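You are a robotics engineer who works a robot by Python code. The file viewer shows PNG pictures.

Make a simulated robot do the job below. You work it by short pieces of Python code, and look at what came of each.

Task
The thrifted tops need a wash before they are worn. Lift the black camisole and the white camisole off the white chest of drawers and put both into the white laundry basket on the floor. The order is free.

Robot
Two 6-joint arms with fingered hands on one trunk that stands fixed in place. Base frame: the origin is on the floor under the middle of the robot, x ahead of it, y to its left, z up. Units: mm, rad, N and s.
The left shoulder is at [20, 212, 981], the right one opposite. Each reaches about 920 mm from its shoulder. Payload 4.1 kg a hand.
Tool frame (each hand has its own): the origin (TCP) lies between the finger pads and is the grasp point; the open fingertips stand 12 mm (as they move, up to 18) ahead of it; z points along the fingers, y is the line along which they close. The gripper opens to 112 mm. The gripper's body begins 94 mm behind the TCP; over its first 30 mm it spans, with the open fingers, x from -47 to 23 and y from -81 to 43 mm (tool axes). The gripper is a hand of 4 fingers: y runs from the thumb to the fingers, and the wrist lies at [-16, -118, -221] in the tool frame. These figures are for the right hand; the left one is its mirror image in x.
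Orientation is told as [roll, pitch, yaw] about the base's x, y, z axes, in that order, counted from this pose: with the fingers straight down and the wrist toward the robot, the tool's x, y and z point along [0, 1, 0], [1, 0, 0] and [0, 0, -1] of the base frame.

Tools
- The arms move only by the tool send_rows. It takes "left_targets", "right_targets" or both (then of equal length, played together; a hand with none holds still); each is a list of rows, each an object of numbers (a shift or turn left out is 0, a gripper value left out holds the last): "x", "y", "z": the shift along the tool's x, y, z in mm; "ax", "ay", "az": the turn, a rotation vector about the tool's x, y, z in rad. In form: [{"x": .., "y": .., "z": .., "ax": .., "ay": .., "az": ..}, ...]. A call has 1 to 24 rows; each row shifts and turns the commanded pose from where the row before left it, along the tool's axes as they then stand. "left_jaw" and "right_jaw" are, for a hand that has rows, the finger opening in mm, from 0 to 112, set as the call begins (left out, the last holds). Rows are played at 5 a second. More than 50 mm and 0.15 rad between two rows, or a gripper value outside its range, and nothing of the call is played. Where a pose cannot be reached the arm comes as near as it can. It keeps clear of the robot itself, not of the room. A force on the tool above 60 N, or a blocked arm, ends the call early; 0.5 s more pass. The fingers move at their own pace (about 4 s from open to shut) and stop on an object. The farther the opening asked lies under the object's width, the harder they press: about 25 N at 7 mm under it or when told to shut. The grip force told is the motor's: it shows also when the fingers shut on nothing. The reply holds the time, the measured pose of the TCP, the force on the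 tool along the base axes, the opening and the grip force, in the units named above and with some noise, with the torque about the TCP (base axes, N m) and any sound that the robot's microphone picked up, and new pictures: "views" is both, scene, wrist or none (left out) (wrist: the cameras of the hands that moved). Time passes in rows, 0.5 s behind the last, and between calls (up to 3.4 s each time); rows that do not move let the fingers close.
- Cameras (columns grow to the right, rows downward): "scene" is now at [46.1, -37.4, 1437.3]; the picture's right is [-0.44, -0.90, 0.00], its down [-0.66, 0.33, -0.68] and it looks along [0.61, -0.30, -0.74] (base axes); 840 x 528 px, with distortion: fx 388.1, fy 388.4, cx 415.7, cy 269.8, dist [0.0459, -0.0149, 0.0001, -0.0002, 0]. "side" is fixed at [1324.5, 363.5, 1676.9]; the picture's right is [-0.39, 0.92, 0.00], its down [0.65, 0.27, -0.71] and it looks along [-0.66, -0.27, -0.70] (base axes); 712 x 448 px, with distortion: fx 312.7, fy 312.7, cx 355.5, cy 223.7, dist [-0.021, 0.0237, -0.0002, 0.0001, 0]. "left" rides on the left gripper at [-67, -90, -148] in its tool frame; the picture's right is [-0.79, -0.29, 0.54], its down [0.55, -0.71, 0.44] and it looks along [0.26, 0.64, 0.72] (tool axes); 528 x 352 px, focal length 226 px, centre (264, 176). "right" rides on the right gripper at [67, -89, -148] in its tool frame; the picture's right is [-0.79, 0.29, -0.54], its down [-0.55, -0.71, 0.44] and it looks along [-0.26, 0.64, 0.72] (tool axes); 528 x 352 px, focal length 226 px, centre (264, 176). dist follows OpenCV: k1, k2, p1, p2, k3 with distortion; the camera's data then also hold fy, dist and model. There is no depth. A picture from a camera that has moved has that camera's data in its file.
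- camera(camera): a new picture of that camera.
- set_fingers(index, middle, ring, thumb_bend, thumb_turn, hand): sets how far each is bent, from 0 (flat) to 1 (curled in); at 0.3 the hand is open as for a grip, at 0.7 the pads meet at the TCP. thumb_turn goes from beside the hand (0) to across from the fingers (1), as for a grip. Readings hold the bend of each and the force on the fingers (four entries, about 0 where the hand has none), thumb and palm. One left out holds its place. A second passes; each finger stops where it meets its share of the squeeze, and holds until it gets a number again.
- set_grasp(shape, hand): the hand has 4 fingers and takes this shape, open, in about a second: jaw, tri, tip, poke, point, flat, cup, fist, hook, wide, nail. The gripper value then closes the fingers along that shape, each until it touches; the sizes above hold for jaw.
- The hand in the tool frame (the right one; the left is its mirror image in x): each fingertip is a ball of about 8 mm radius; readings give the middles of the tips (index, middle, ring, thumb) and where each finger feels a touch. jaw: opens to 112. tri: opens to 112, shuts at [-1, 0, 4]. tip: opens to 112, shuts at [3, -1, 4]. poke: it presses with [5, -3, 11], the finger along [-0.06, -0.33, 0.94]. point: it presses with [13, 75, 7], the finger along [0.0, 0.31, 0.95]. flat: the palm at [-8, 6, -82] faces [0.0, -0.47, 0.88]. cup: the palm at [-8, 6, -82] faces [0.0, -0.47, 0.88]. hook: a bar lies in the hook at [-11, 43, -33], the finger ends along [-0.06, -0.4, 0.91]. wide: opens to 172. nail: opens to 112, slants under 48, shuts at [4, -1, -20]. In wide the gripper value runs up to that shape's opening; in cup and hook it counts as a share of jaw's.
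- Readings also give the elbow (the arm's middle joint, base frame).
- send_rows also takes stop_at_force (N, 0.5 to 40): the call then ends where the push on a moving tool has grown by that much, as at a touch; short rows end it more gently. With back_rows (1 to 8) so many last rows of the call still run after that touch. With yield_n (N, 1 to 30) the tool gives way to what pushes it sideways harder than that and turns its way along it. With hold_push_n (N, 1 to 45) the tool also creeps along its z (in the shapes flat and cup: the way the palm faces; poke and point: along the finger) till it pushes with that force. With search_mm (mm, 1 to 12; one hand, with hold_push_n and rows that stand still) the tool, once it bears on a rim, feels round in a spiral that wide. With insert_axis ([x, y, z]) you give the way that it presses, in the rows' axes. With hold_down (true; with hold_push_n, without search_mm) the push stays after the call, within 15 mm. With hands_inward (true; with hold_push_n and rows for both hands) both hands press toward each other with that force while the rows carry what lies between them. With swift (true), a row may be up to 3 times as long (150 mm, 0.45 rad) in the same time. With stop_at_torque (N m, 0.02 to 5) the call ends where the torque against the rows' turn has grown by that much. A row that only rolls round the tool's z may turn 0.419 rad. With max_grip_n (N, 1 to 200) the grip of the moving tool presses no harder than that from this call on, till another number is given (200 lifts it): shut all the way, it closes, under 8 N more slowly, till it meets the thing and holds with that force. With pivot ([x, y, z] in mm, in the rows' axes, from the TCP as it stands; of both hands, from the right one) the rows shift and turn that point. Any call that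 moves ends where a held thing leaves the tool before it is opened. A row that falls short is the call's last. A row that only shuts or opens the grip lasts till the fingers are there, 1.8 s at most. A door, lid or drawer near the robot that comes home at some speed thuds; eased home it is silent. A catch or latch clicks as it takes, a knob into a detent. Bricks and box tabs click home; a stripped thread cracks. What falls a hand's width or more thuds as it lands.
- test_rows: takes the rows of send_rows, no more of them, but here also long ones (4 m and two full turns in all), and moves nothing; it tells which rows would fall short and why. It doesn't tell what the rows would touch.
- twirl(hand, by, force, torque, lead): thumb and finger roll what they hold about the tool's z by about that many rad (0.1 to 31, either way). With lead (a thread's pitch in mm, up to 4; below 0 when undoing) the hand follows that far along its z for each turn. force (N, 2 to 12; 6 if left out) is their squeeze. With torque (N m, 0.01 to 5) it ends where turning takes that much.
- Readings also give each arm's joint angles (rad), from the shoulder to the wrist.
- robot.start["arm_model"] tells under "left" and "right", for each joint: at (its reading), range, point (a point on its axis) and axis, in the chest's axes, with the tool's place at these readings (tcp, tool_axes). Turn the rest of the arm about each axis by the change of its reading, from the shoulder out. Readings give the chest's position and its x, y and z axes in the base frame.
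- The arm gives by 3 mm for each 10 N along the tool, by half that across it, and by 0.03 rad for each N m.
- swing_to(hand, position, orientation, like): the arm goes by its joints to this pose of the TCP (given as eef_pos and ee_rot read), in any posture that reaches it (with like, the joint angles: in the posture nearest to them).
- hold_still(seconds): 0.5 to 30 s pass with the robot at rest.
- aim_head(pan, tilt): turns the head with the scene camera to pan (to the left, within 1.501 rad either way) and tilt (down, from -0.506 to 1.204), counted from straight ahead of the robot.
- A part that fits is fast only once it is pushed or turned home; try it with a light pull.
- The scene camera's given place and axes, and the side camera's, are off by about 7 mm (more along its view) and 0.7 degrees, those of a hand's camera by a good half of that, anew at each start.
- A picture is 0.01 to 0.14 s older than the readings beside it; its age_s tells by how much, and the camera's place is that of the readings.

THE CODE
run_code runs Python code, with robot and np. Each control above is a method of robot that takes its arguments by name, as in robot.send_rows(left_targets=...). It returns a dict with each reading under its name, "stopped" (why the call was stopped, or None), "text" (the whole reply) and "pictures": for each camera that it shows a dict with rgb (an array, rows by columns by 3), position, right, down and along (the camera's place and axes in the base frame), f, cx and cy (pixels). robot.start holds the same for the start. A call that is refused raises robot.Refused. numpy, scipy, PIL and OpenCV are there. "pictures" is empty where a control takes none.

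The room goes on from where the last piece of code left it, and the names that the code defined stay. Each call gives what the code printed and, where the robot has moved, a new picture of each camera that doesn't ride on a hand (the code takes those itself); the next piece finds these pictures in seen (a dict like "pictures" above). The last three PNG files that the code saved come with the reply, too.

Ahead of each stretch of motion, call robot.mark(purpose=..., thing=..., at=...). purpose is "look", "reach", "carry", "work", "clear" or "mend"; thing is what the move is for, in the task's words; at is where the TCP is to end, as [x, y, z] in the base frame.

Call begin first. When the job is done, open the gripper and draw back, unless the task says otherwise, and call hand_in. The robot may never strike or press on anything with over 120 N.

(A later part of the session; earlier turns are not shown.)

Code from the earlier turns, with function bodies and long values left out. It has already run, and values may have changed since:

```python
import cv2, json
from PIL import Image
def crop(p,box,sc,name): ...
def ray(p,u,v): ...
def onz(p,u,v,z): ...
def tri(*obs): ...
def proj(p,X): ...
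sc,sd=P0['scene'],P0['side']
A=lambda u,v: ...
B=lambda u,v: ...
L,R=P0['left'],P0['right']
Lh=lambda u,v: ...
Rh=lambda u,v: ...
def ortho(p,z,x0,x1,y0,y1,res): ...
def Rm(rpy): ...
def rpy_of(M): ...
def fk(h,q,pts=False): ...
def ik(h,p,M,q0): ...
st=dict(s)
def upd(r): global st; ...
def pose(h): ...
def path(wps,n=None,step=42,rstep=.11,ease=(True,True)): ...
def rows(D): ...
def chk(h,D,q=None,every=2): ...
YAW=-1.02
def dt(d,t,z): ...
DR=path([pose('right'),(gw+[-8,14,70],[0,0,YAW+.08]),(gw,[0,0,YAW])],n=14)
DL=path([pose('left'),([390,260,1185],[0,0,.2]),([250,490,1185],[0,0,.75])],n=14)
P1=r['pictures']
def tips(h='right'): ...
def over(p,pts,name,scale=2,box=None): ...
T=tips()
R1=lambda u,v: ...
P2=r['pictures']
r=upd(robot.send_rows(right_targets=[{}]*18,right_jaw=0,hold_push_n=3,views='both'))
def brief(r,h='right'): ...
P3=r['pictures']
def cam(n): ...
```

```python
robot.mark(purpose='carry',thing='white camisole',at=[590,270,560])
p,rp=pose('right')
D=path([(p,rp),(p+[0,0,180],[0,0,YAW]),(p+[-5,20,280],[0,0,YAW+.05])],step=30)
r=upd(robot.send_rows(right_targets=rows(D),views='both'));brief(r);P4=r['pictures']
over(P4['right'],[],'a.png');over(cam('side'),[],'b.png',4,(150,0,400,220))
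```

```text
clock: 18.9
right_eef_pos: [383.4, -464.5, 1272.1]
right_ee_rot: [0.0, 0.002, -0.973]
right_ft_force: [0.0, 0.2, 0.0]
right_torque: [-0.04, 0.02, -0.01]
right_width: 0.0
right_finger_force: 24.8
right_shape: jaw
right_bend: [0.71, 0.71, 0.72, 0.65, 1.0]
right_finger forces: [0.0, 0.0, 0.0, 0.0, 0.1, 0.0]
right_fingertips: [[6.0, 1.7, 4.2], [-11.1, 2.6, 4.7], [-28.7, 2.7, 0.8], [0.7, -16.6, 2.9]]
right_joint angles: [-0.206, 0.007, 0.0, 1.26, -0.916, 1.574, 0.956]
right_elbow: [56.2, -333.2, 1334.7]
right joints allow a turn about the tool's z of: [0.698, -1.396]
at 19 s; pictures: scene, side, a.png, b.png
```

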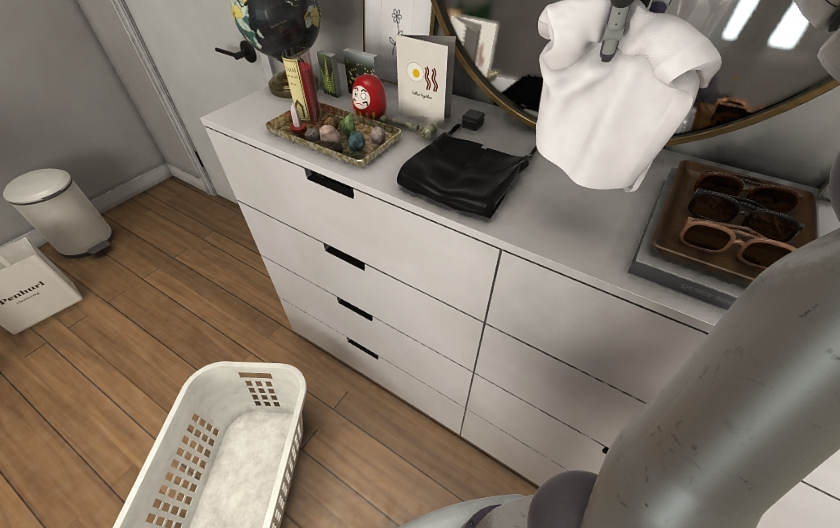

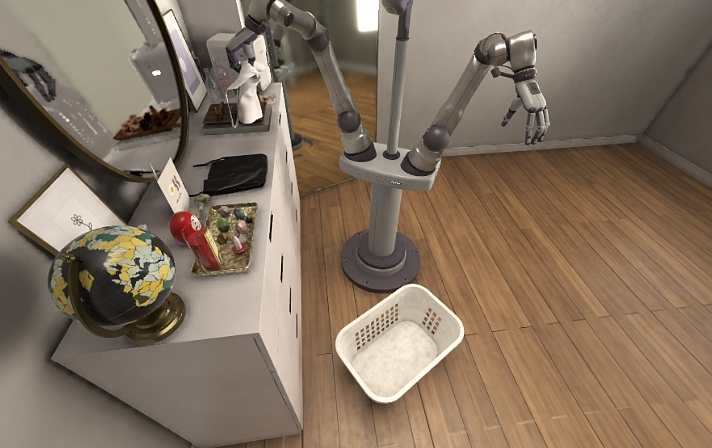

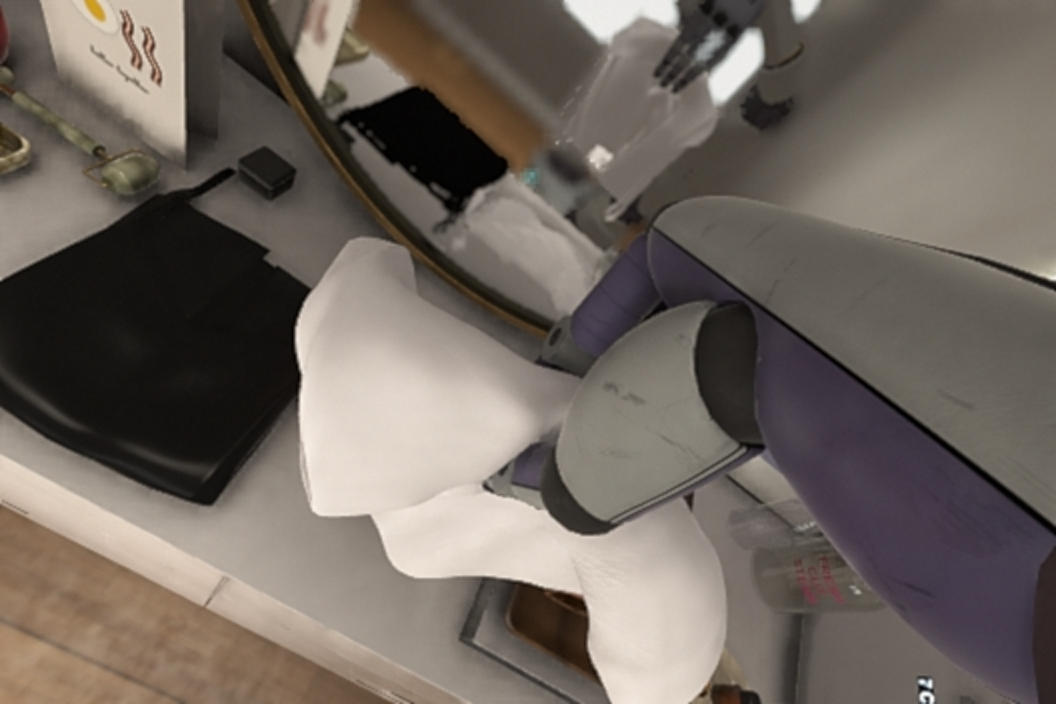

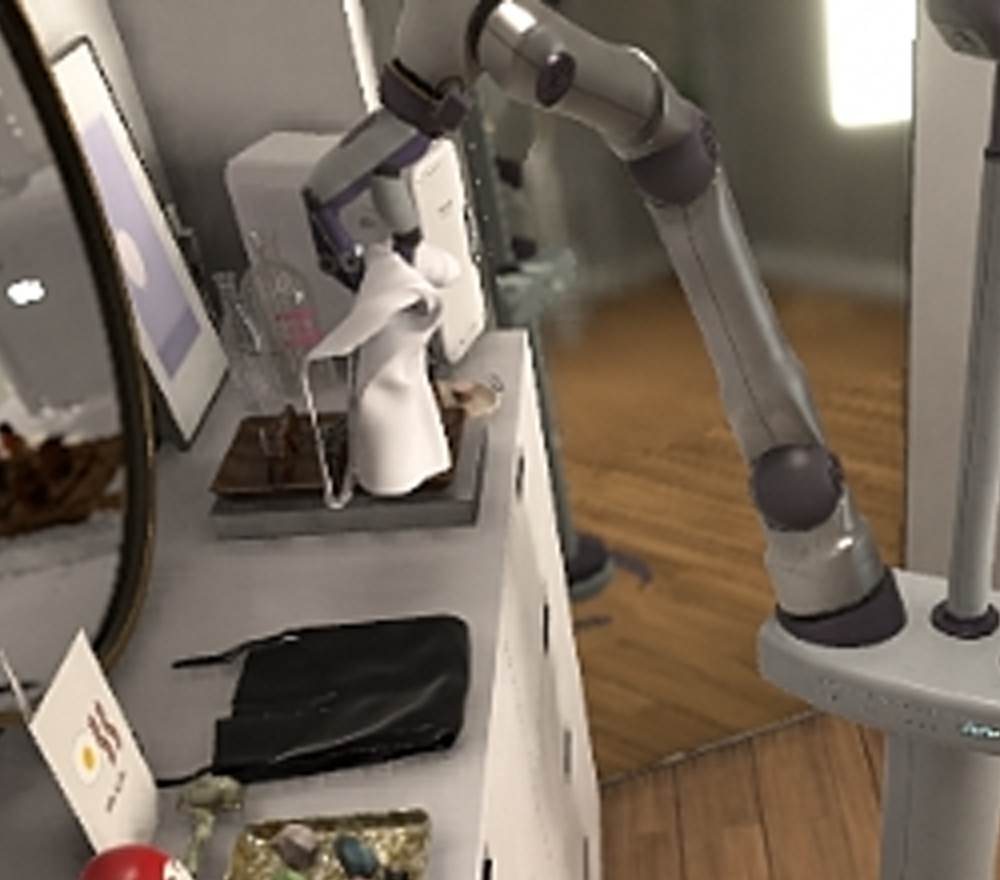

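```python
print(tri((seen['scene'],600,188),(seen['side'],250,121)))
qb=[-0.54,1.74,0,0.96,-1.75,0.22,1.55]
for xy in ([585,250],[570,255]):
  for rp in ([0,0,.45],[0,0,.6],[0,-.15,.3],[0,-.15,.45],[0,-.25,.4],[0,.15,.7]):
    q=qb;last=None
    for z in range(600,380,-10):
        q,e=ik('right',np.r_[xy,z],Rm(rp),q)
        if e>.5 or q[3]<.55 or q[1]>2.02:break
        last=(z,q.copy())
    print(xy,rp,last)
p,rp=pose('right')
WB=[([440,-230,1265],[0,0,-.55]),([545,110,1060],[0,0,.15]),([578,245,780],[0,0,.45]),([578,250,510],[0,0,.5])]
D=path([(p,rp)]+WB);chk('right',D)
print(robot.test_rows(right_targets=rows(path([(p,rp)]+WB,n=24,ease=(False,False))))['text'])
```

```text
(array([ 368.5, -509.8, 1077.8]), [1.8, 1.8])
[585, 250] [0, 0, 0.45] (490, array([-0.54,  1.99,  0.  ,  0.67, -1.61,  0.31,  1.52]))
[585, 250] [0, 0, 0.6] (490, array([-0.51,  1.98,  0.  ,  0.68, -1.58,  0.2 ,  1.34]))
[585, 250] [0, -0.15, 0.3] (480, array([-0.5 ,  2.  ,  0.  ,  0.77, -2.22,  0.47,  2.2 ]))
[585, 250] [0, -0.15, 0.45] (480, array([-0.43,  1.98,  0.  ,  0.78, -2.46,  0.36,  2.26]))
[585, 250] [0, -0.25, 0.4] (480, array([-0.43,  1.99,  0.  ,  0.82, -2.63,  0.5 ,  2.47]))
[585, 250] [0, 0.15, 0.7] None
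[570, 255] [0, 0, 0.45] (480, array([-0.53,  1.99,  0.  ,  0.73, -1.79,  0.31,  1.7 ]))
[570, 255] [0, 0, 0.6] (480, array([-0.49,  1.97,  0.  ,  0.74, -1.85,  0.2 ,  1.61]))
[570, 255] [0, -0.15, 0.3] (470, array([-0.51,  2.02,  0.  ,  0.79, -2.25,  0.5 ,  2.26]))
[570, 255] [0, -0.15, 0.45] (470, array([-0.45,  1.99,  0.  ,  0.8 , -2.49,  0.39,  2.31]))
[570, 255] [0, -0.25, 0.4] (470, array([-0.44,  2.  ,  0.  ,  0.84, -2.64,  0.53,  2.49]))
[570, 255] [0, 0.15, 0.7] (570, array([-0.66,  1.85,  0.  ,  0.57, -0.52,  0.49,  0.32]))
0 [ 383.4  -464.5  1272.1     0.      0.     -0.97] [-0.21  0.01  0.    1.26 -0.92  1.58  0.96] 0.0 elb [  59. -331. 1333.] wr [ 304. -376. 1494.]
2 [ 392.91 -421.98 1271.84    0.      0.     -0.9 ] [-0.32  0.01  0.    1.31 -0.92  1.59  1.01] 0.0 elb [  57. -328. 1334.] wr [ 307. -340. 1493.]
4 [ 411.74 -341.17 1270.03    0.      0.     -0.76] [-0.5   0.04  0.    1.37 -0.91  1.61  1.07] 0.0 elb [  66. -315. 1337.] wr [ 315. -272. 1491.]
6 [ 431.84 -260.72 1266.66    0.      0.     -0.61] [-0.64  0.12  0.    1.37 -0.89  1.59  1.1 ] 0.0 elb [  84. -293. 1340.] wr [ 325. -207. 1488.]
8 [ 453.79 -181.39 1257.38    0.      0.     -0.46] [-0.74  0.22  0.    1.34 -0.85  1.53  1.09] 0.0 elb [ 106. -261. 1341.] wr [ 340. -144. 1479.]
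10 [ 476.76 -106.72 1229.74    0.      0.     -0.31] [-0.79  0.31  0.    1.35 -0.82  1.42  1.08] 0.0 elb [ 126. -230. 1339.] wr [ 359.  -87. 1451.]
12 [ 499.11  -37.51 1189.88    0.      0.     -0.16] [-0.81  0.41  0.    1.38 -0.8   1.27  1.07] 0.0 elb [ 147. -199. 1332.] wr [ 380.  -35. 1411.]
14 [ 519.97   26.67 1141.64    0.      0.     -0.03] [-0.82  0.53  0.    1.4  -0.79  1.11  1.06] 0.0 elb [ 170. -165. 1320.] wr [ 401.   14. 1363.]
16 [ 538.27   85.85 1086.47    0.      0.      0.1 ] [-0.82  0.65  0.    1.4  -0.8   0.95  1.04] 0.0 elb [ 195. -131. 1302.] wr [ 422.   58. 1308.]
18 [ 552.44  138.79 1024.22    0.      0.      0.21] [-0.81  0.78  0.    1.4  -0.84  0.8   1.05] 0.0 elb [ 219.  -96. 1276.] wr [ 440.   98. 1246.]
20 [563.9  184.45 955.92   0.     0.     0.31] [-0.8   0.93  0.    1.39 -0.91  0.66  1.07] 0.0 elb [ 244.  -63. 1241.] wr [ 456.  133. 1177.]
22 [572.78 221.08 882.06   0.     0.     0.39] [-0.77  1.08  0.    1.36 -1.03  0.53  1.14] 0.0 elb [ 268.  -34. 1198.] wr [ 469.  161. 1103.]
24 [577.71 243.05 802.41   0.     0.     0.44] [-0.73  1.23  0.    1.35 -1.25  0.42  1.32] 0.0 elb [ 291.  -17. 1150.] wr [ 478.  178. 1024.]
26 [578.   246.98 719.54   0.     0.     0.47] [-0.65  1.36  0.    1.35 -1.64  0.35  1.64] 0.0 elb [ 317.  -15. 1097.] wr [480. 179. 941.]
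28 [578.   248.89 636.56   0.     0.     0.49] [-0.58  1.53  0.    1.24 -1.91  0.32  1.84] 0.0 elb [ 334.  -13. 1030.] wr [481. 179. 858.]
30 [578.   249.87 553.57   0.     0.     0.5 ] [-0.52  1.74  0.    1.04 -2.01  0.3   1.88] 0.0 elb [333.  -9. 951.] wr [482. 179. 775.]
32 [578.  250.  510.    0.    0.    0.5] [-0.51  1.87  0.    0.87 -1.94  0.28  1.79] 0.0 elb [322.  -5. 901.] wr [482. 179. 731.]
every row is in reach
right fingertips at the last pose, as now bent (base frame): [[572.0, 257.0, 507.0], [582.0, 243.0, 506.0], [590.0, 227.0, 510.0], [560.0, 245.0, 508.0]]
at 22 s; pictures: scene, side
```

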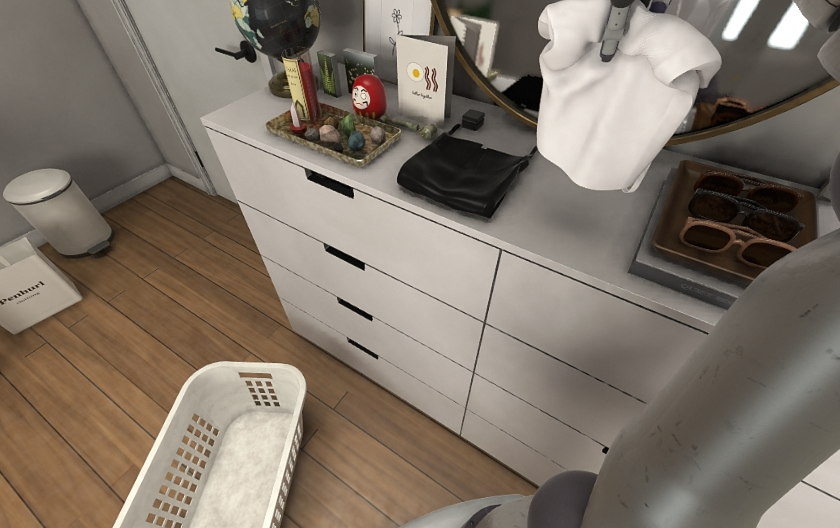

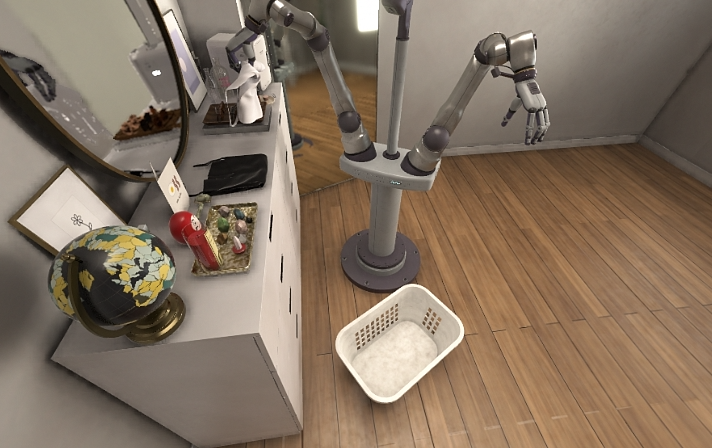

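```python
p,rp=pose('right')
D=path([(p,rp),([440,-230,1265],[0,0,-.55]),([548,115,1060],[0,0,.15]),([585,258,800],[0,0,.48])],n=24)
D2=path([(D[-1,:3],D[-1,3:]),([585,264,505],[0,0,.55])],step=38)
print(np.linalg.norm(np.diff(D[:,:3],axis=0),axis=1).max())
r=upd(robot.send_rows(right_targets=rows(D)));brief(r)
if not r['stopped']:
    t=robot.test_rows(right_targets=rows(D2))['text'];print(t)
    if 'every row is in reach' in t:
        r=upd(robot.send_rows(right_targets=rows(D2)));brief(r)
over(cam('right'),[],'a.png');over(cam('side'),[],'b.png',3,(260,120,520,430))
```

```text
43.74729918779353
clock: 27.2
right_eef_pos: [582.7, 257.4, 801.3]
right_ee_rot: [0.0, 0.004, 0.483]
right_ft_force: [0.6, -0.3, -0.2]
right_torque: [0.02, 0.01, 0.0]
right_width: 0.0
right_finger_force: 25.1
right_shape: jaw
right_bend: [0.71, 0.71, 0.72, 0.65, 1.0]
right_finger forces: [0.0, 0.0, 0.0, 0.0, 0.0, 0.0]
right_fingertips: [[6.0, 1.7, 4.2], [-11.1, 2.6, 4.7], [-28.7, 2.7, 0.8], [1.8, -14.7, 2.3]]
right_joint angles: [-0.747, 1.278, 0.0, 1.225, -1.075, 0.435, 1.114]
right_elbow: [290.6, -2.7, 1132.3]
right joints allow a turn about the tool's z of: [0.698, -0.175]
every row is in reach
right fingertips at the last pose, as now bent (base frame): [[580.0, 271.0, 502.0], [590.0, 257.0, 501.0], [599.0, 242.0, 505.0], [568.0, 259.0, 503.0]]
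clock: 29.6
right_eef_pos: [580.9, 265.6, 506.0]
right_ee_rot: [0.005, 0.001, 0.546]
right_ft_force: [-0.1, -0.2, -0.2]
right_torque: [0.03, -0.01, 0.01]
right_width: 0.0
right_finger_force: 24.7
right_shape: jaw
right_bend: [0.71, 0.71, 0.72, 0.66, 1.0]
right_finger forces: [0.0, 0.0, 0.0, 0.1, 0.0, 0.1]
right_fingertips: [[6.0, 3.0, 3.9], [-11.1, 2.6, 4.7], [-28.7, 2.7, 0.8], [1.8, -14.7, 2.3]]
right_joint angles: [-0.562, 1.965, 0.0, 0.674, -1.482, 0.257, 1.337]
right_elbow: [298.7, 13.8, 875.2]
right joints allow a turn about the tool's z of: [0.175, 0.0]
at 30 s; pictures: scene, side, a.png, b.png
```

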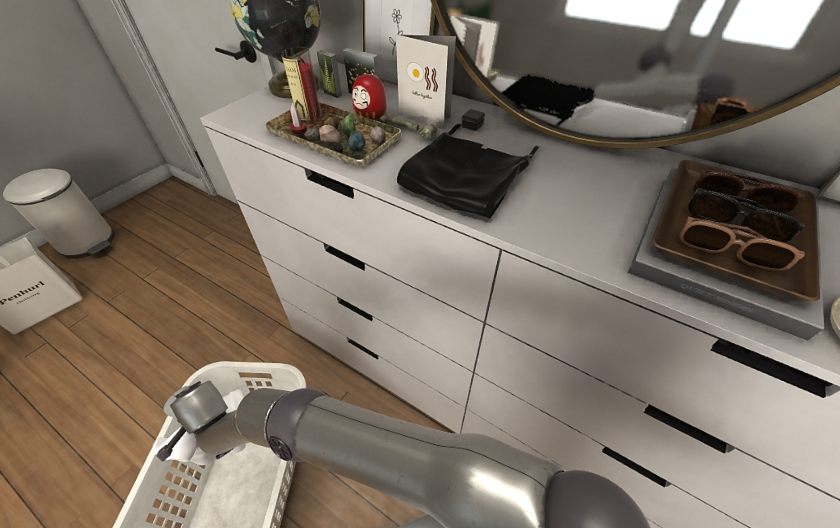

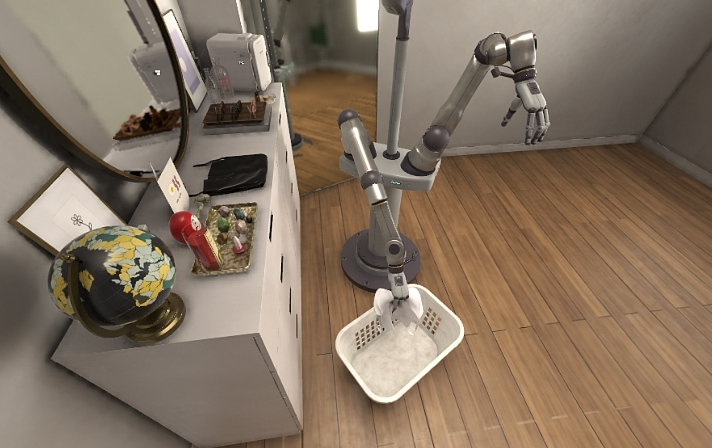

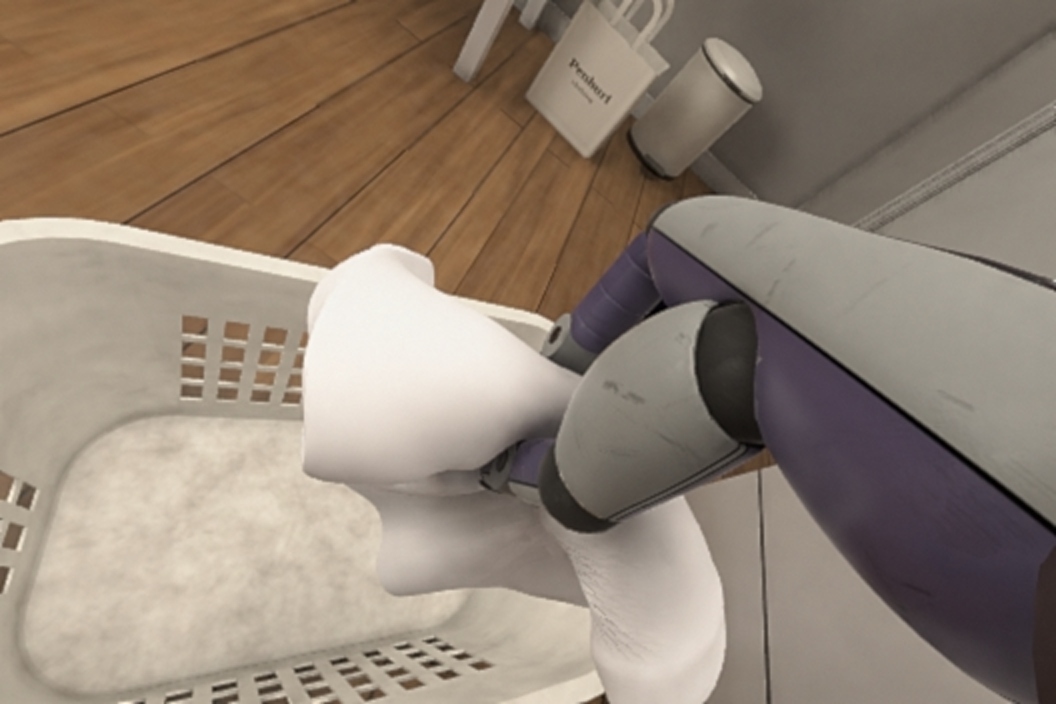

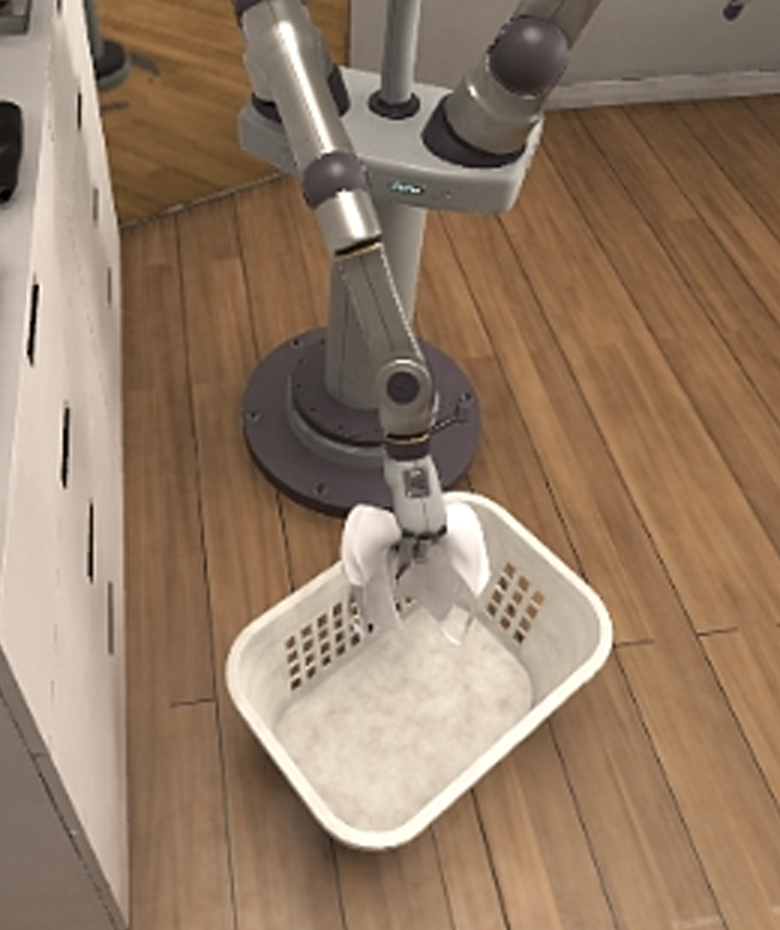

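```python
robot.mark(purpose='clear',thing='white camisole',at=[581,266,506])
r=upd(robot.send_rows(right_targets=[{}]*2,right_jaw=104));brief(r)
over(cam('right'),[],'a.png');over(cam('side'),[],'b.png',3,(260,120,520,430))
Image.fromarray(np.hstack([ortho(p,985,400,850,-680,-200,.8) for p in (sc,R,P4['right'])])).save('c.png')
```

```text
clock: 31.2
right_eef_pos: [581.0, 266.0, 506.2]
right_ee_rot: [0.003, -0.001, 0.546]
right_ft_force: [0.3, -0.6, -0.4]
right_mean force: [0.08, -0.08, -0.25]
right_torque: [0.0, 0.0, 0.0]
right_width: 102.8
right_finger_force: 0.1
right_shape: jaw
right_bend: [0.33, 0.33, 0.33, 0.34, 0.98]
right_finger forces: [0.0, 0.0, 0.0, 0.0, 0.0, 0.1]
right_fingertips: [[12.4, 59.2, 4.5], [-11.0, 59.5, 3.9], [-34.3, 60.3, 1.0], [-0.3, -60.0, 3.4]]
right_joint angles: [-0.564, 1.965, 0.0, 0.674, -1.485, 0.258, 1.34]
right_elbow: [298.7, 13.8, 875.2]
right joints allow a turn about the tool's z of: [0.175, 0.0]
at 32 s; pictures: scene, side, a.png, b.png, c.png
```

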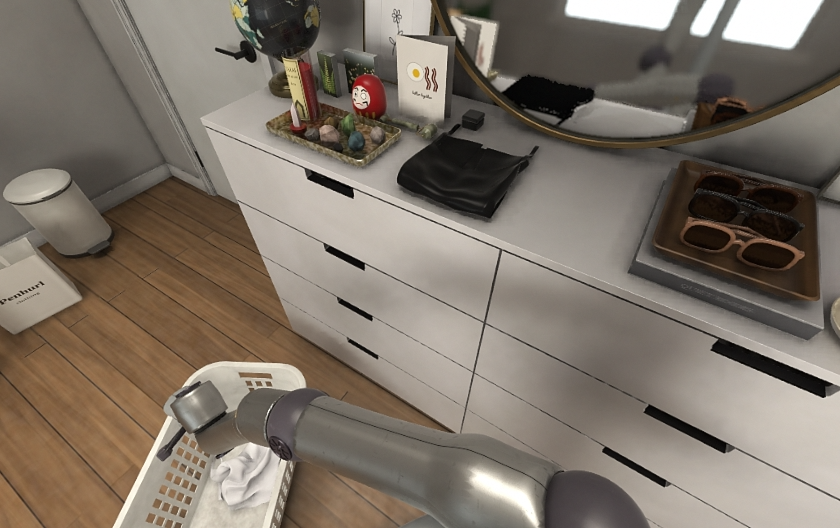

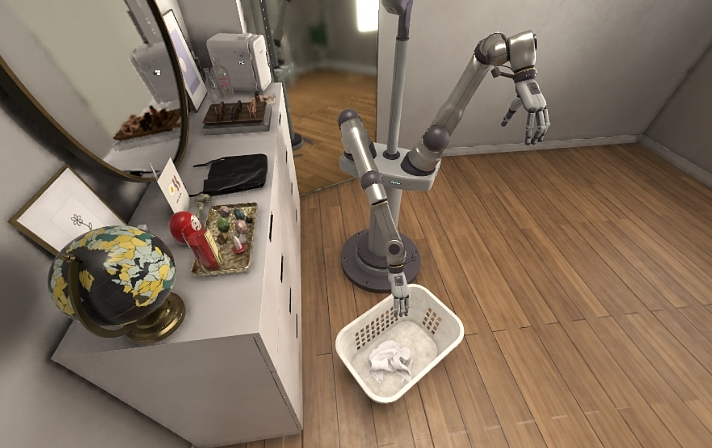

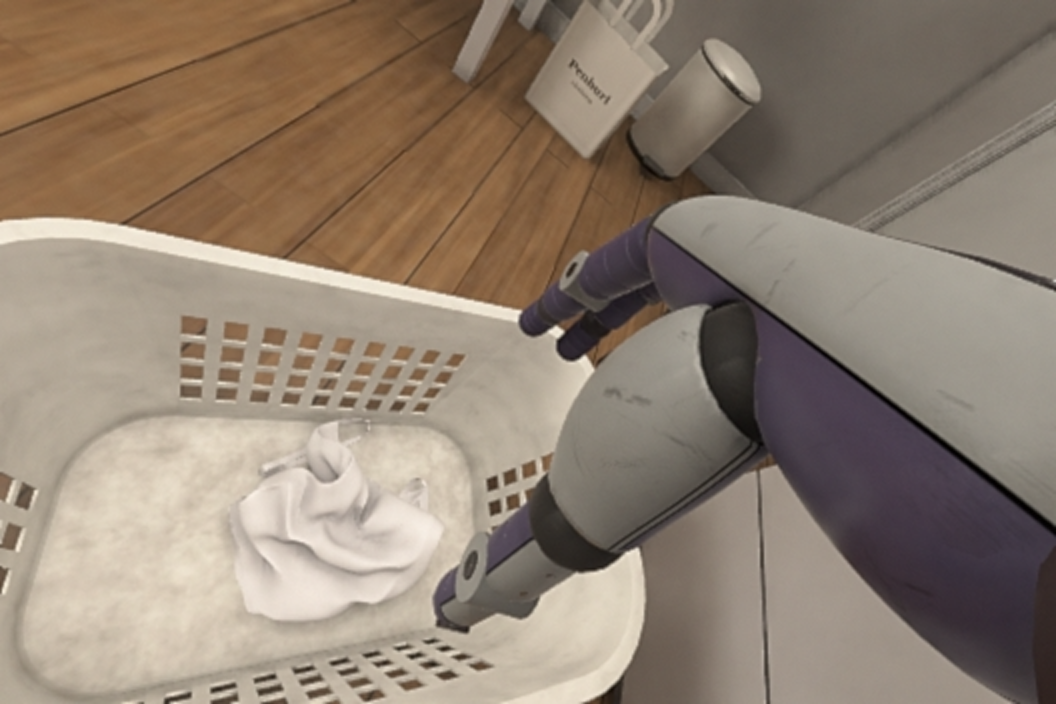

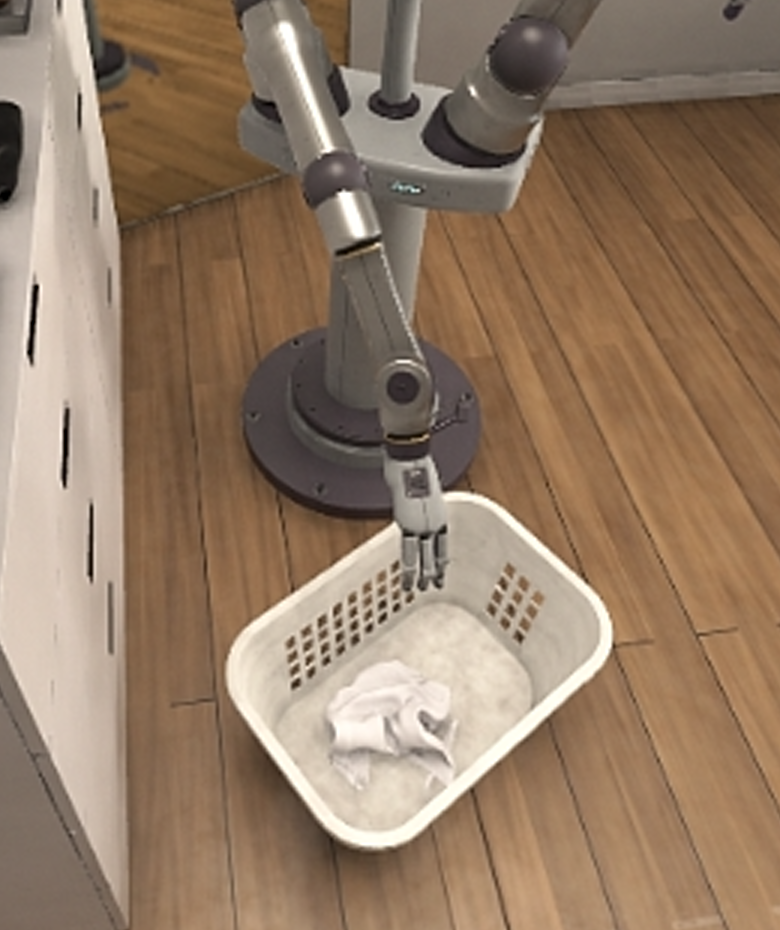

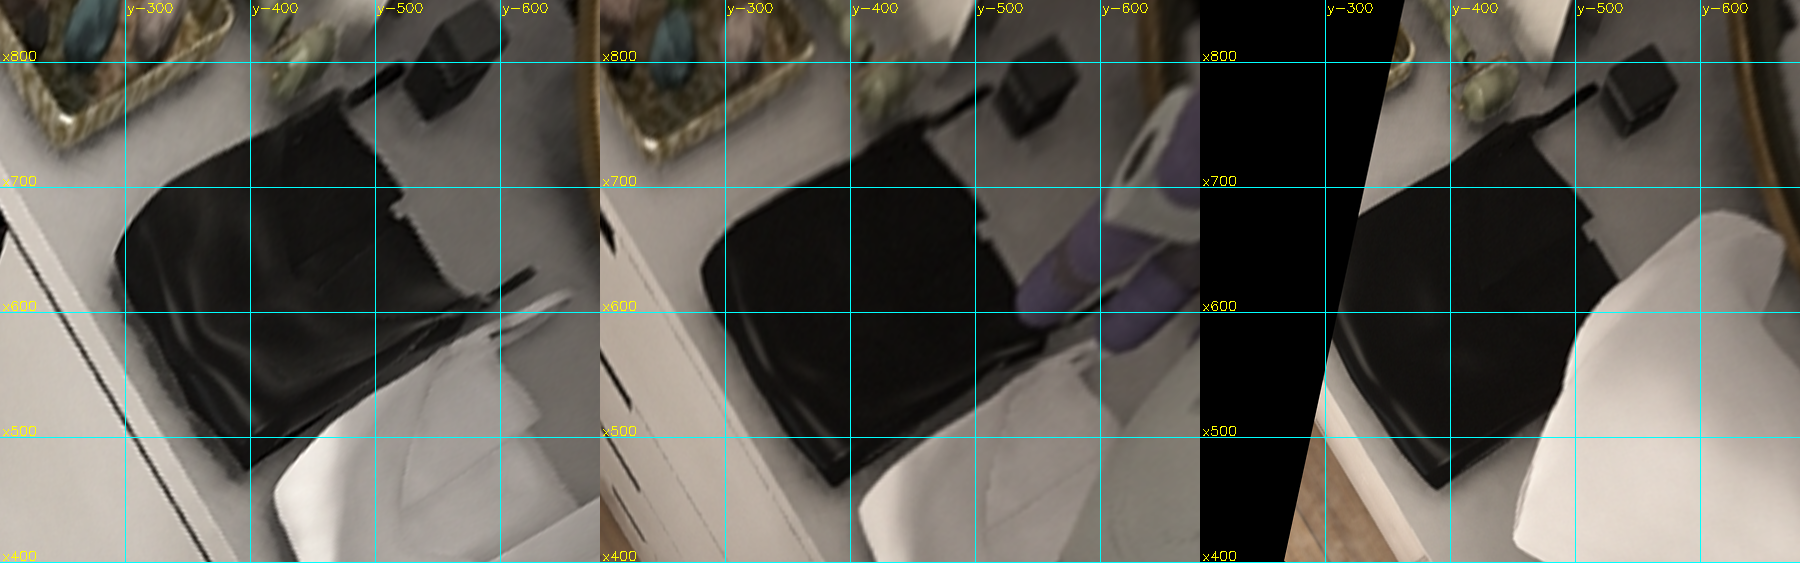

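```python
gb=dt(609,288,1050);print(gb)
robot.mark(purpose='reach',thing='black camisole',at=[float(gb[0]),float(gb[1]),992])
p,rp=pose('right')
D=path([(p,rp),([565,150,820],[0,0,.2]),([540,-90,1075],[0,0,-.42]),([550,-290,1115],[0,0,-.88]),(gb,[0,0,YAW])],n=24)
print(np.linalg.norm(np.diff(D[:,:3],axis=0),axis=1).max(),np.abs(np.diff(D[:,5])).max());chk('right',D)
t=robot.test_rows(right_targets=rows(D))['text'];print(t)
if 'every row is in reach' in t:
    r=upd(robot.send_rows(right_targets=rows(D),views='both'));brief(r);P5=r['pictures']
    T=tips();T[:,2]=985
    over(P5['right'],T,'a.png');over(P5['scene'],T,'b.png',3,(270,20,660,280))
```

```text
[ 564.14 -368.2  1050.  ]
45.47021426061474 0.1055247291744843
0 [581.   266.   506.2    0.    -0.     0.55] [-0.56  1.96  0.    0.68 -1.51  0.26  1.36] 0.0 elb [300.  14. 876.] wr [489. 190. 727.]
2 [579.27 256.44 552.94   0.    -0.     0.51] [-0.53  1.76  0.    1.   -1.94  0.28  1.81] 0.0 elb [330.  -4. 945.] wr [484. 184. 774.]
4 [575.46 231.24 640.2    0.    -0.     0.43] [-0.56  1.49  0.    1.33 -2.02  0.36  1.98] 0.0 elb [ 338.  -24. 1043.] wr [475. 166. 862.]
6 [571.03 197.93 724.68   0.    -0.     0.34] [-0.59  1.26  0.    1.55 -1.9   0.42  1.97] 0.0 elb [ 324.  -48. 1125.] wr [465. 143. 946.]
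8 [565.96 157.69 806.06   0.    -0.     0.22] [-0.63  1.05  0.    1.69 -1.68  0.49  1.87] 0.0 elb [ 297.  -75. 1193.] wr [ 454.  116. 1027.]
10 [559.45 111.11 883.86   0.     0.     0.09] [-0.67  0.87  0.    1.76 -1.42  0.58  1.72] 0.0 elb [ 262. -106. 1246.] wr [ 443.   84. 1105.]
12 [551.56  57.43 956.8    0.     0.    -0.05] [-0.69  0.7   0.    1.78 -1.2   0.72  1.59] 0.0 elb [ 228. -140. 1284.] wr [ 433.   47. 1178.]
14 [ 544.22   -5.24 1022.15    0.      0.     -0.21] [-0.69  0.56  0.    1.75 -1.06  0.89  1.51] 0.0 elb [ 198. -176. 1308.] wr [ 425.    3. 1244.]
16 [ 540.05  -81.04 1071.52    0.      0.     -0.4 ] [-0.64  0.45  0.    1.7  -0.99  1.05  1.48] 0.0 elb [ 177. -211. 1320.] wr [ 425.  -50. 1293.]
18 [ 542.03 -168.01 1097.75    0.      0.     -0.61] [-0.54  0.38  0.    1.66 -0.98  1.17  1.49] 0.0 elb [ 168. -242. 1323.] wr [ 436. -114. 1319.]
20 [ 547.33 -257.4  1113.27    0.      0.     -0.81] [-0.41  0.35  0.    1.57 -0.99  1.25  1.48] 0.0 elb [ 170. -267. 1319.] wr [ 454. -183. 1335.]
22 [ 557.37 -338.47 1086.72    0.      0.     -0.97] [-0.24  0.37  0.    1.56 -1.02  1.21  1.52] 0.0 elb [ 183. -290. 1308.] wr [ 477. -250. 1308.]
24 [ 564.14 -368.2  1050.      0.      0.     -1.02] [-0.15  0.39  0.    1.61 -1.07  1.13  1.59] 0.0 elb [ 194. -301. 1300.] wr [ 488. -276. 1271.]
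every row is in reach
right fingertips at the last pose, as now bent (base frame): [[610.0, -412.0, 1045.0], [591.0, -425.0, 1046.0], [572.0, -437.0, 1049.0], [537.0, -318.0, 1047.0]]
clock: 36.7
right_eef_pos: [570.3, -368.1, 1050.6]
right_ee_rot: [-0.004, 0.006, -1.012]
right_ft_force: [0.0, 0.3, 0.6]
right_torque: [-0.03, -0.01, -0.02]
right_width: 102.8
right_finger_force: 0.0
right_shape: jaw
right_bend: [0.33, 0.33, 0.33, 0.34, 0.98]
right_finger forces: [0.0, 0.0, 0.0, 0.0, 0.0, 0.0]
right_fingertips: [[12.4, 59.2, 4.5], [-11.0, 59.5, 3.9], [-34.3, 60.3, 1.0], [-0.3, -60.0, 3.4]]
right_joint angles: [-0.145, 0.412, 0.0, 1.569, -1.051, 1.141, 1.555]
right_elbow: [201.0, -296.4, 1298.4]
right joints allow a turn about the tool's z of: [1.047, -2.094]
at 37 s; pictures: scene, side, a.png, b.png
```

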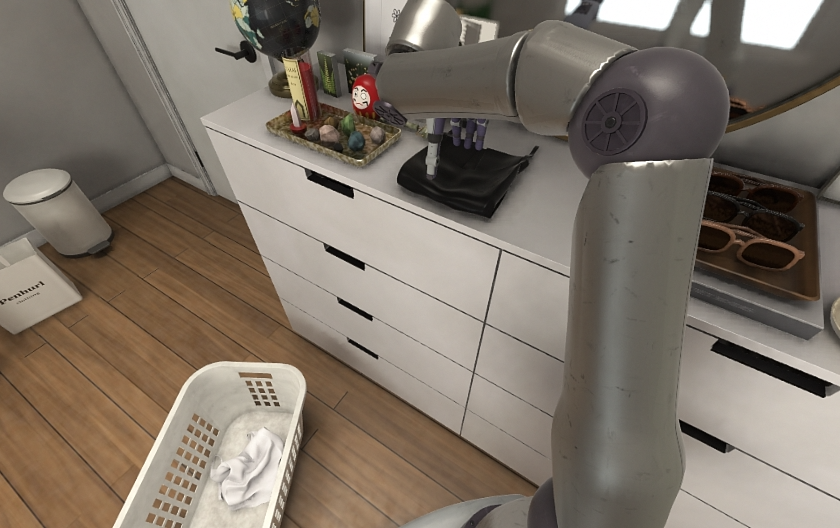

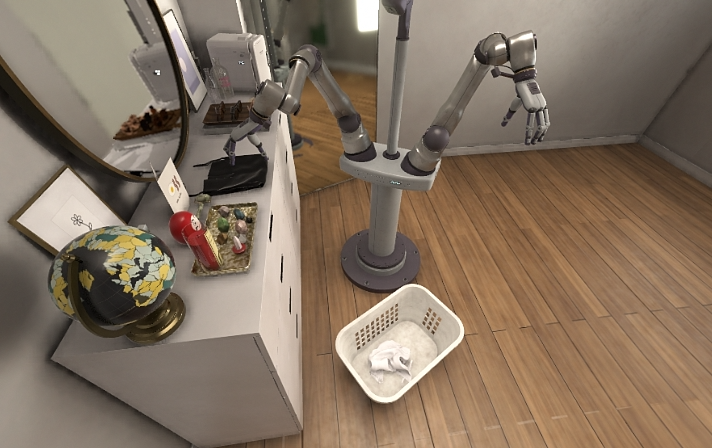

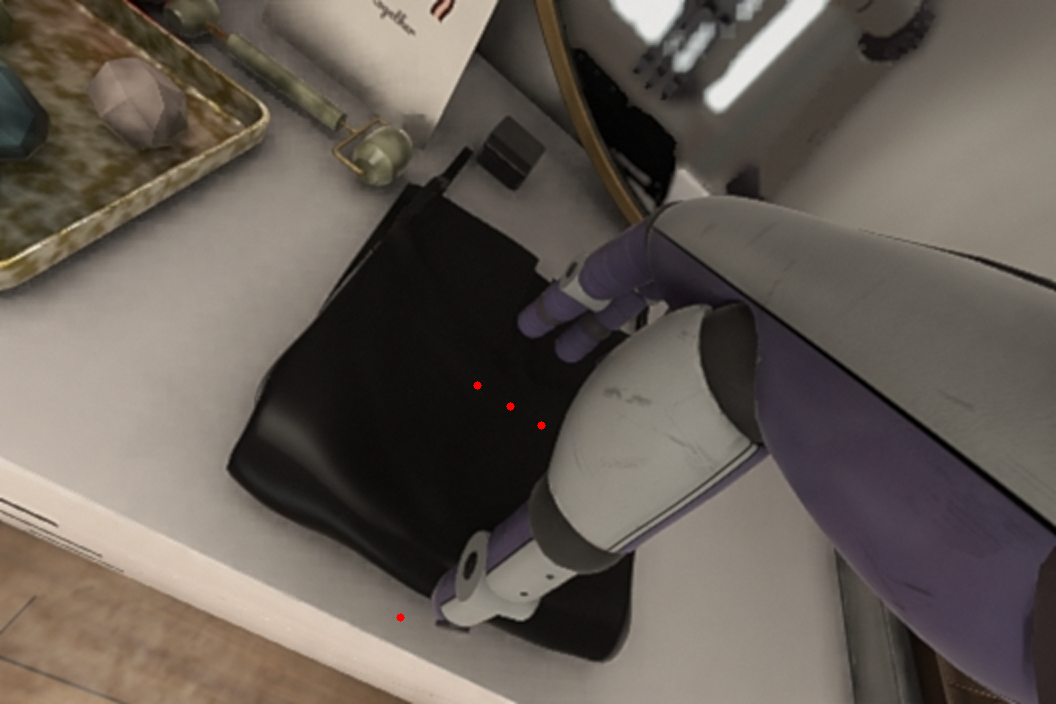

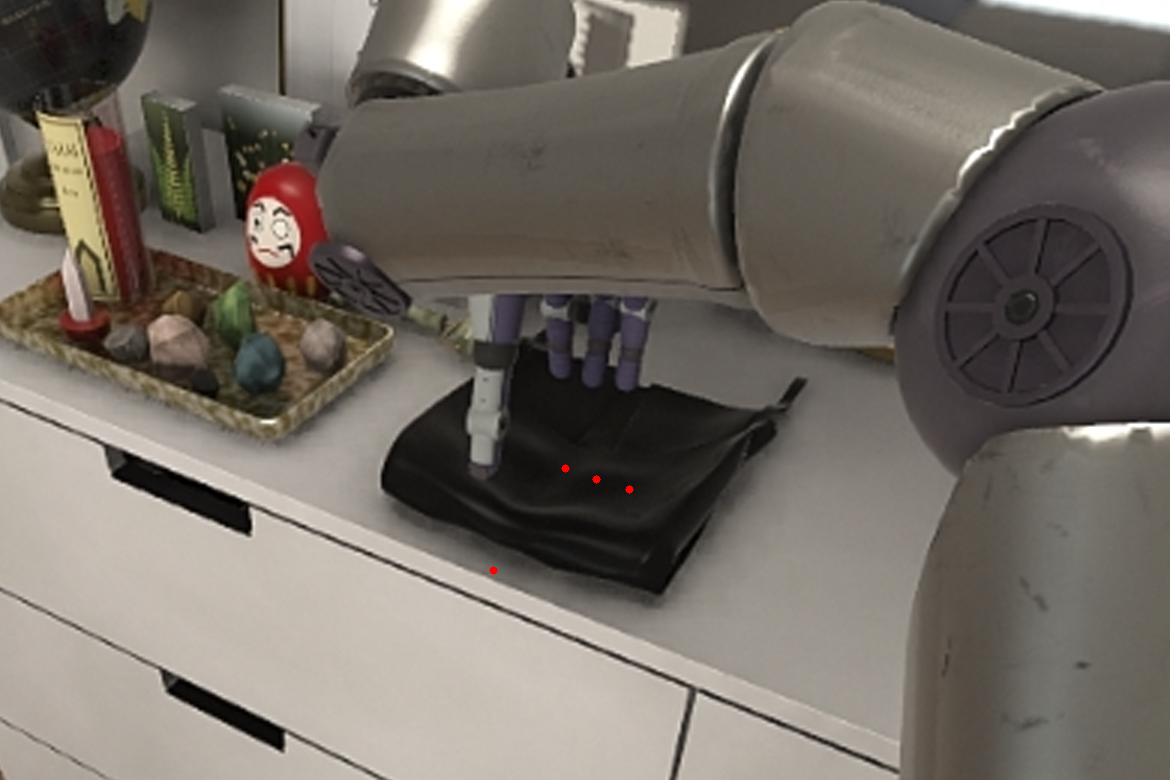

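```python
r=upd(robot.send_rows(right_targets=[{'z':20},{'z':20},{'z':8},{'z':4},{'z':4},{'z':4},{'z':4}],stop_at_force=5));brief(r)
if r['right_eef_pos'][2]<1002:
    r=upd(robot.send_rows(right_targets=[{}]*10,right_jaw=0,hold_push_n=3));brief(r)
over(cam('right'),[],'a.png');over(cam('side'),[],'b.png',5,(150,80,330,240))
```

```text
clock: 40.1
right_eef_pos: [569.6, -368.3, 991.1]
right_ee_rot: [0.0, -0.005, -1.012]
right_ft_force: [-0.2, -0.6, 1.6]
right_torque: [-0.11, -0.07, 0.01]
right_width: 102.3
right_finger_force: 0.1
right_shape: jaw
right_bend: [0.33, 0.33, 0.33, 0.34, 0.98]
right_finger forces: [0.0, 0.1, 0.1, 0.0, 0.0, 0.0]
right_fingertips: [[11.8, 59.9, 4.5], [-11.0, 59.5, 3.9], [-34.3, 60.3, 1.0], [-0.3, -60.0, 3.4]]
right_joint angles: [-0.091, 0.431, 0.0, 1.749, -1.175, 1.011, 1.74]
right_elbow: [205.3, -304.0, 1290.4]
right joints allow a turn about the tool's z of: [1.222, -0.873]
stopped in row 7 (right hand): the force on the tool changed by as much as was asked; the commanded pose now lies on the row's line, as far along as the tool got
clock: 46.7
right_eef_pos: [569.8, -368.9, 993.1]
right_ee_rot: [-0.003, 0.001, -1.009]
right_ft_force: [0.3, 0.5, 3.7]
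right_mean force: [0.2, -0.11, 2.89]
right_torque: [-0.01, -0.01, 0.03]
right_width: 0.0
right_finger_force: 24.8
right_shape: jaw
right_bend: [0.68, 0.7, 0.72, 0.7, 1.0]
right_finger forces: [0.0, 0.1, 0.0, 0.0, 0.1, 0.0]
right_fingertips: [[7.7, 8.8, 5.3], [-11.4, 6.2, 5.1], [-28.5, 1.4, 0.3], [1.3, -12.5, 4.1]]
right_joint angles: [-0.093, 0.429, 0.0, 1.742, -1.164, 1.012, 1.73]
right_elbow: [208.2, -304.8, 1288.6]
right joints allow a turn about the tool's z of: [1.222, -0.873]
at 47 s; pictures: scene, side, a.png, b.png
```

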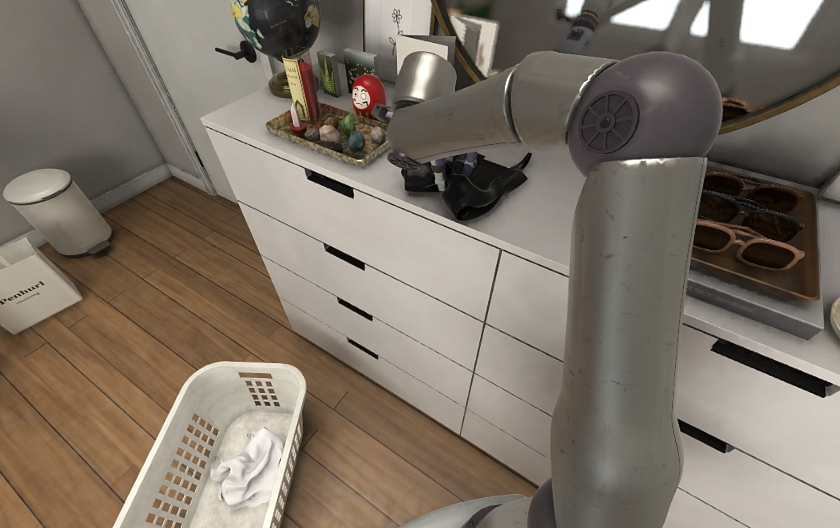

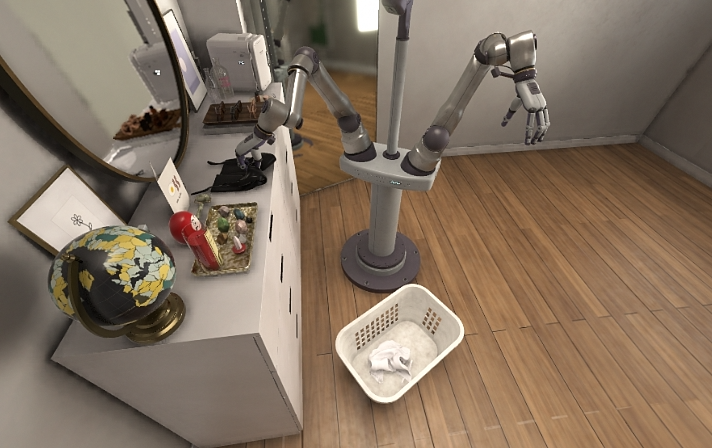

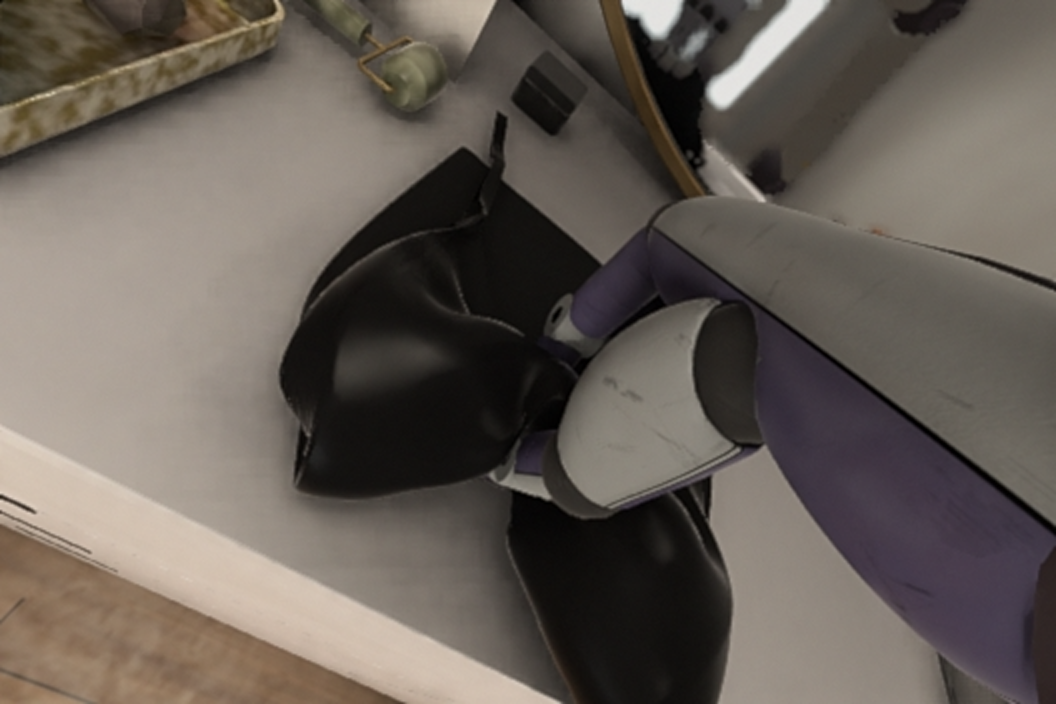

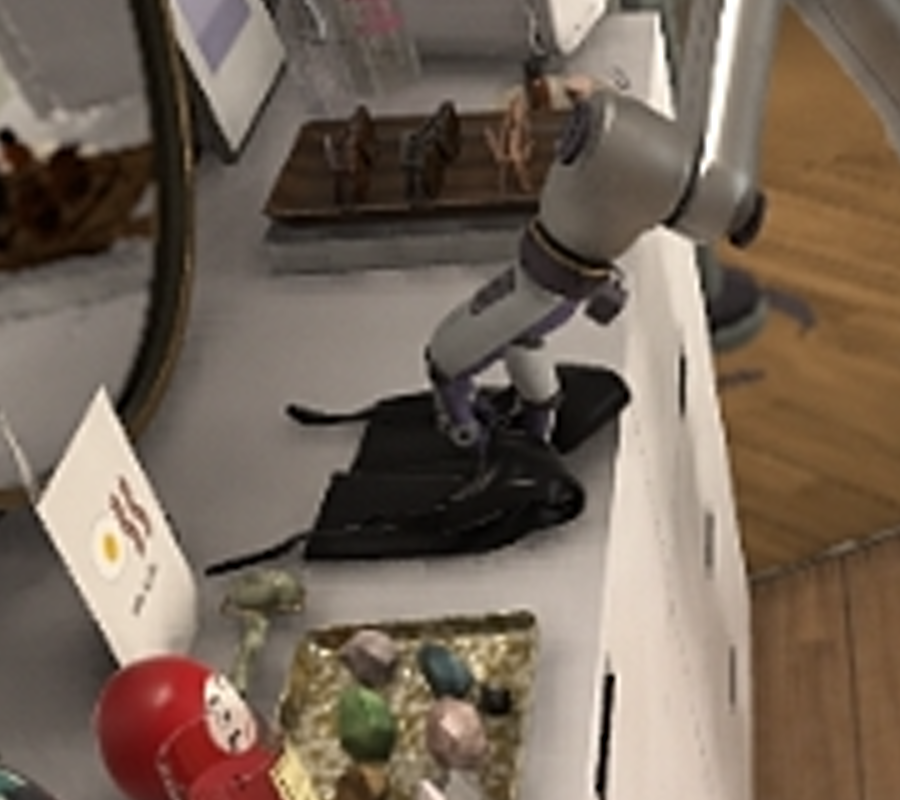

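```python
robot.mark(purpose='carry',thing='black camisole',at=[565,282,505])
p,rp=pose('right')
D=path([(p,rp),(p+[-12,-2,170],[0,0,YAW]),(p+[-35,22,265],[0,0,YAW+.08])],step=30);chk('right',D,every=4)
t=robot.test_rows(right_targets=rows(D))['text'];print(t)
if 'every row is in reach' in t:
    r=upd(robot.send_rows(right_targets=rows(D)));brief(r)
over(cam('right'),[],'a.png');over(cam('side'),[],'b.png',4,(150,0,400,240))
```

```text
0 [ 569.8  -368.9   993.1    -0.      0.     -1.01] [-0.09  0.43  0.    1.74 -1.16  1.01  1.72] 0.0 elb [ 208. -306. 1290.] wr [ 494. -277. 1215.]
4 [ 565.84 -370.69 1084.08   -0.      0.     -1.02] [-0.17  0.39  0.    1.49 -1.02  1.21  1.49] 0.0 elb [ 194. -296. 1301.] wr [ 490. -279. 1306.]
8 [ 550.75 -365.55 1202.04    0.      0.     -1.  ] [-0.28  0.44  0.    1.03 -0.95  1.53  1.19] 0.0 elb [ 203. -273. 1301.] wr [ 473. -275. 1423.]
11 [ 534.8  -346.9  1258.1     0.      0.     -0.94] [-0.36  0.51  0.    0.71 -0.95  1.7   0.98] 0.0 elb [ 221. -246. 1295.] wr [ 452. -261. 1479.]
every row is in reach
right fingertips at the last pose, as now bent (base frame): [[545.0, -349.0, 1252.0], [528.0, -357.0, 1252.0], [511.0, -365.0, 1257.0], [528.0, -336.0, 1253.0]]
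clock: 49.4
right_eef_pos: [533.7, -344.7, 1258.5]
right_ee_rot: [0.004, -0.002, -0.946]
right_ft_force: [-0.4, 0.0, 0.1]
right_torque: [-0.02, -0.02, 0.01]
right_width: 0.0
right_finger_force: 24.8
right_shape: jaw
right_bend: [0.68, 0.7, 0.72, 0.7, 1.0]
right_finger forces: [0.0, 0.0, 0.0, 0.0, 0.0, 0.0]
right_fingertips: [[7.7, 8.8, 5.3], [-11.4, 6.2, 5.1], [-28.5, 0.6, -0.1], [1.3, -12.5, 4.1]]
right_joint angles: [-0.368, 0.508, 0.0, 0.716, -0.956, 1.703, 0.995]
right_elbow: [220.0, -246.7, 1298.6]
right joints allow a turn about the tool's z of: [0.0, -1.047]
at 50 s; pictures: scene, side, a.png, b.png
```

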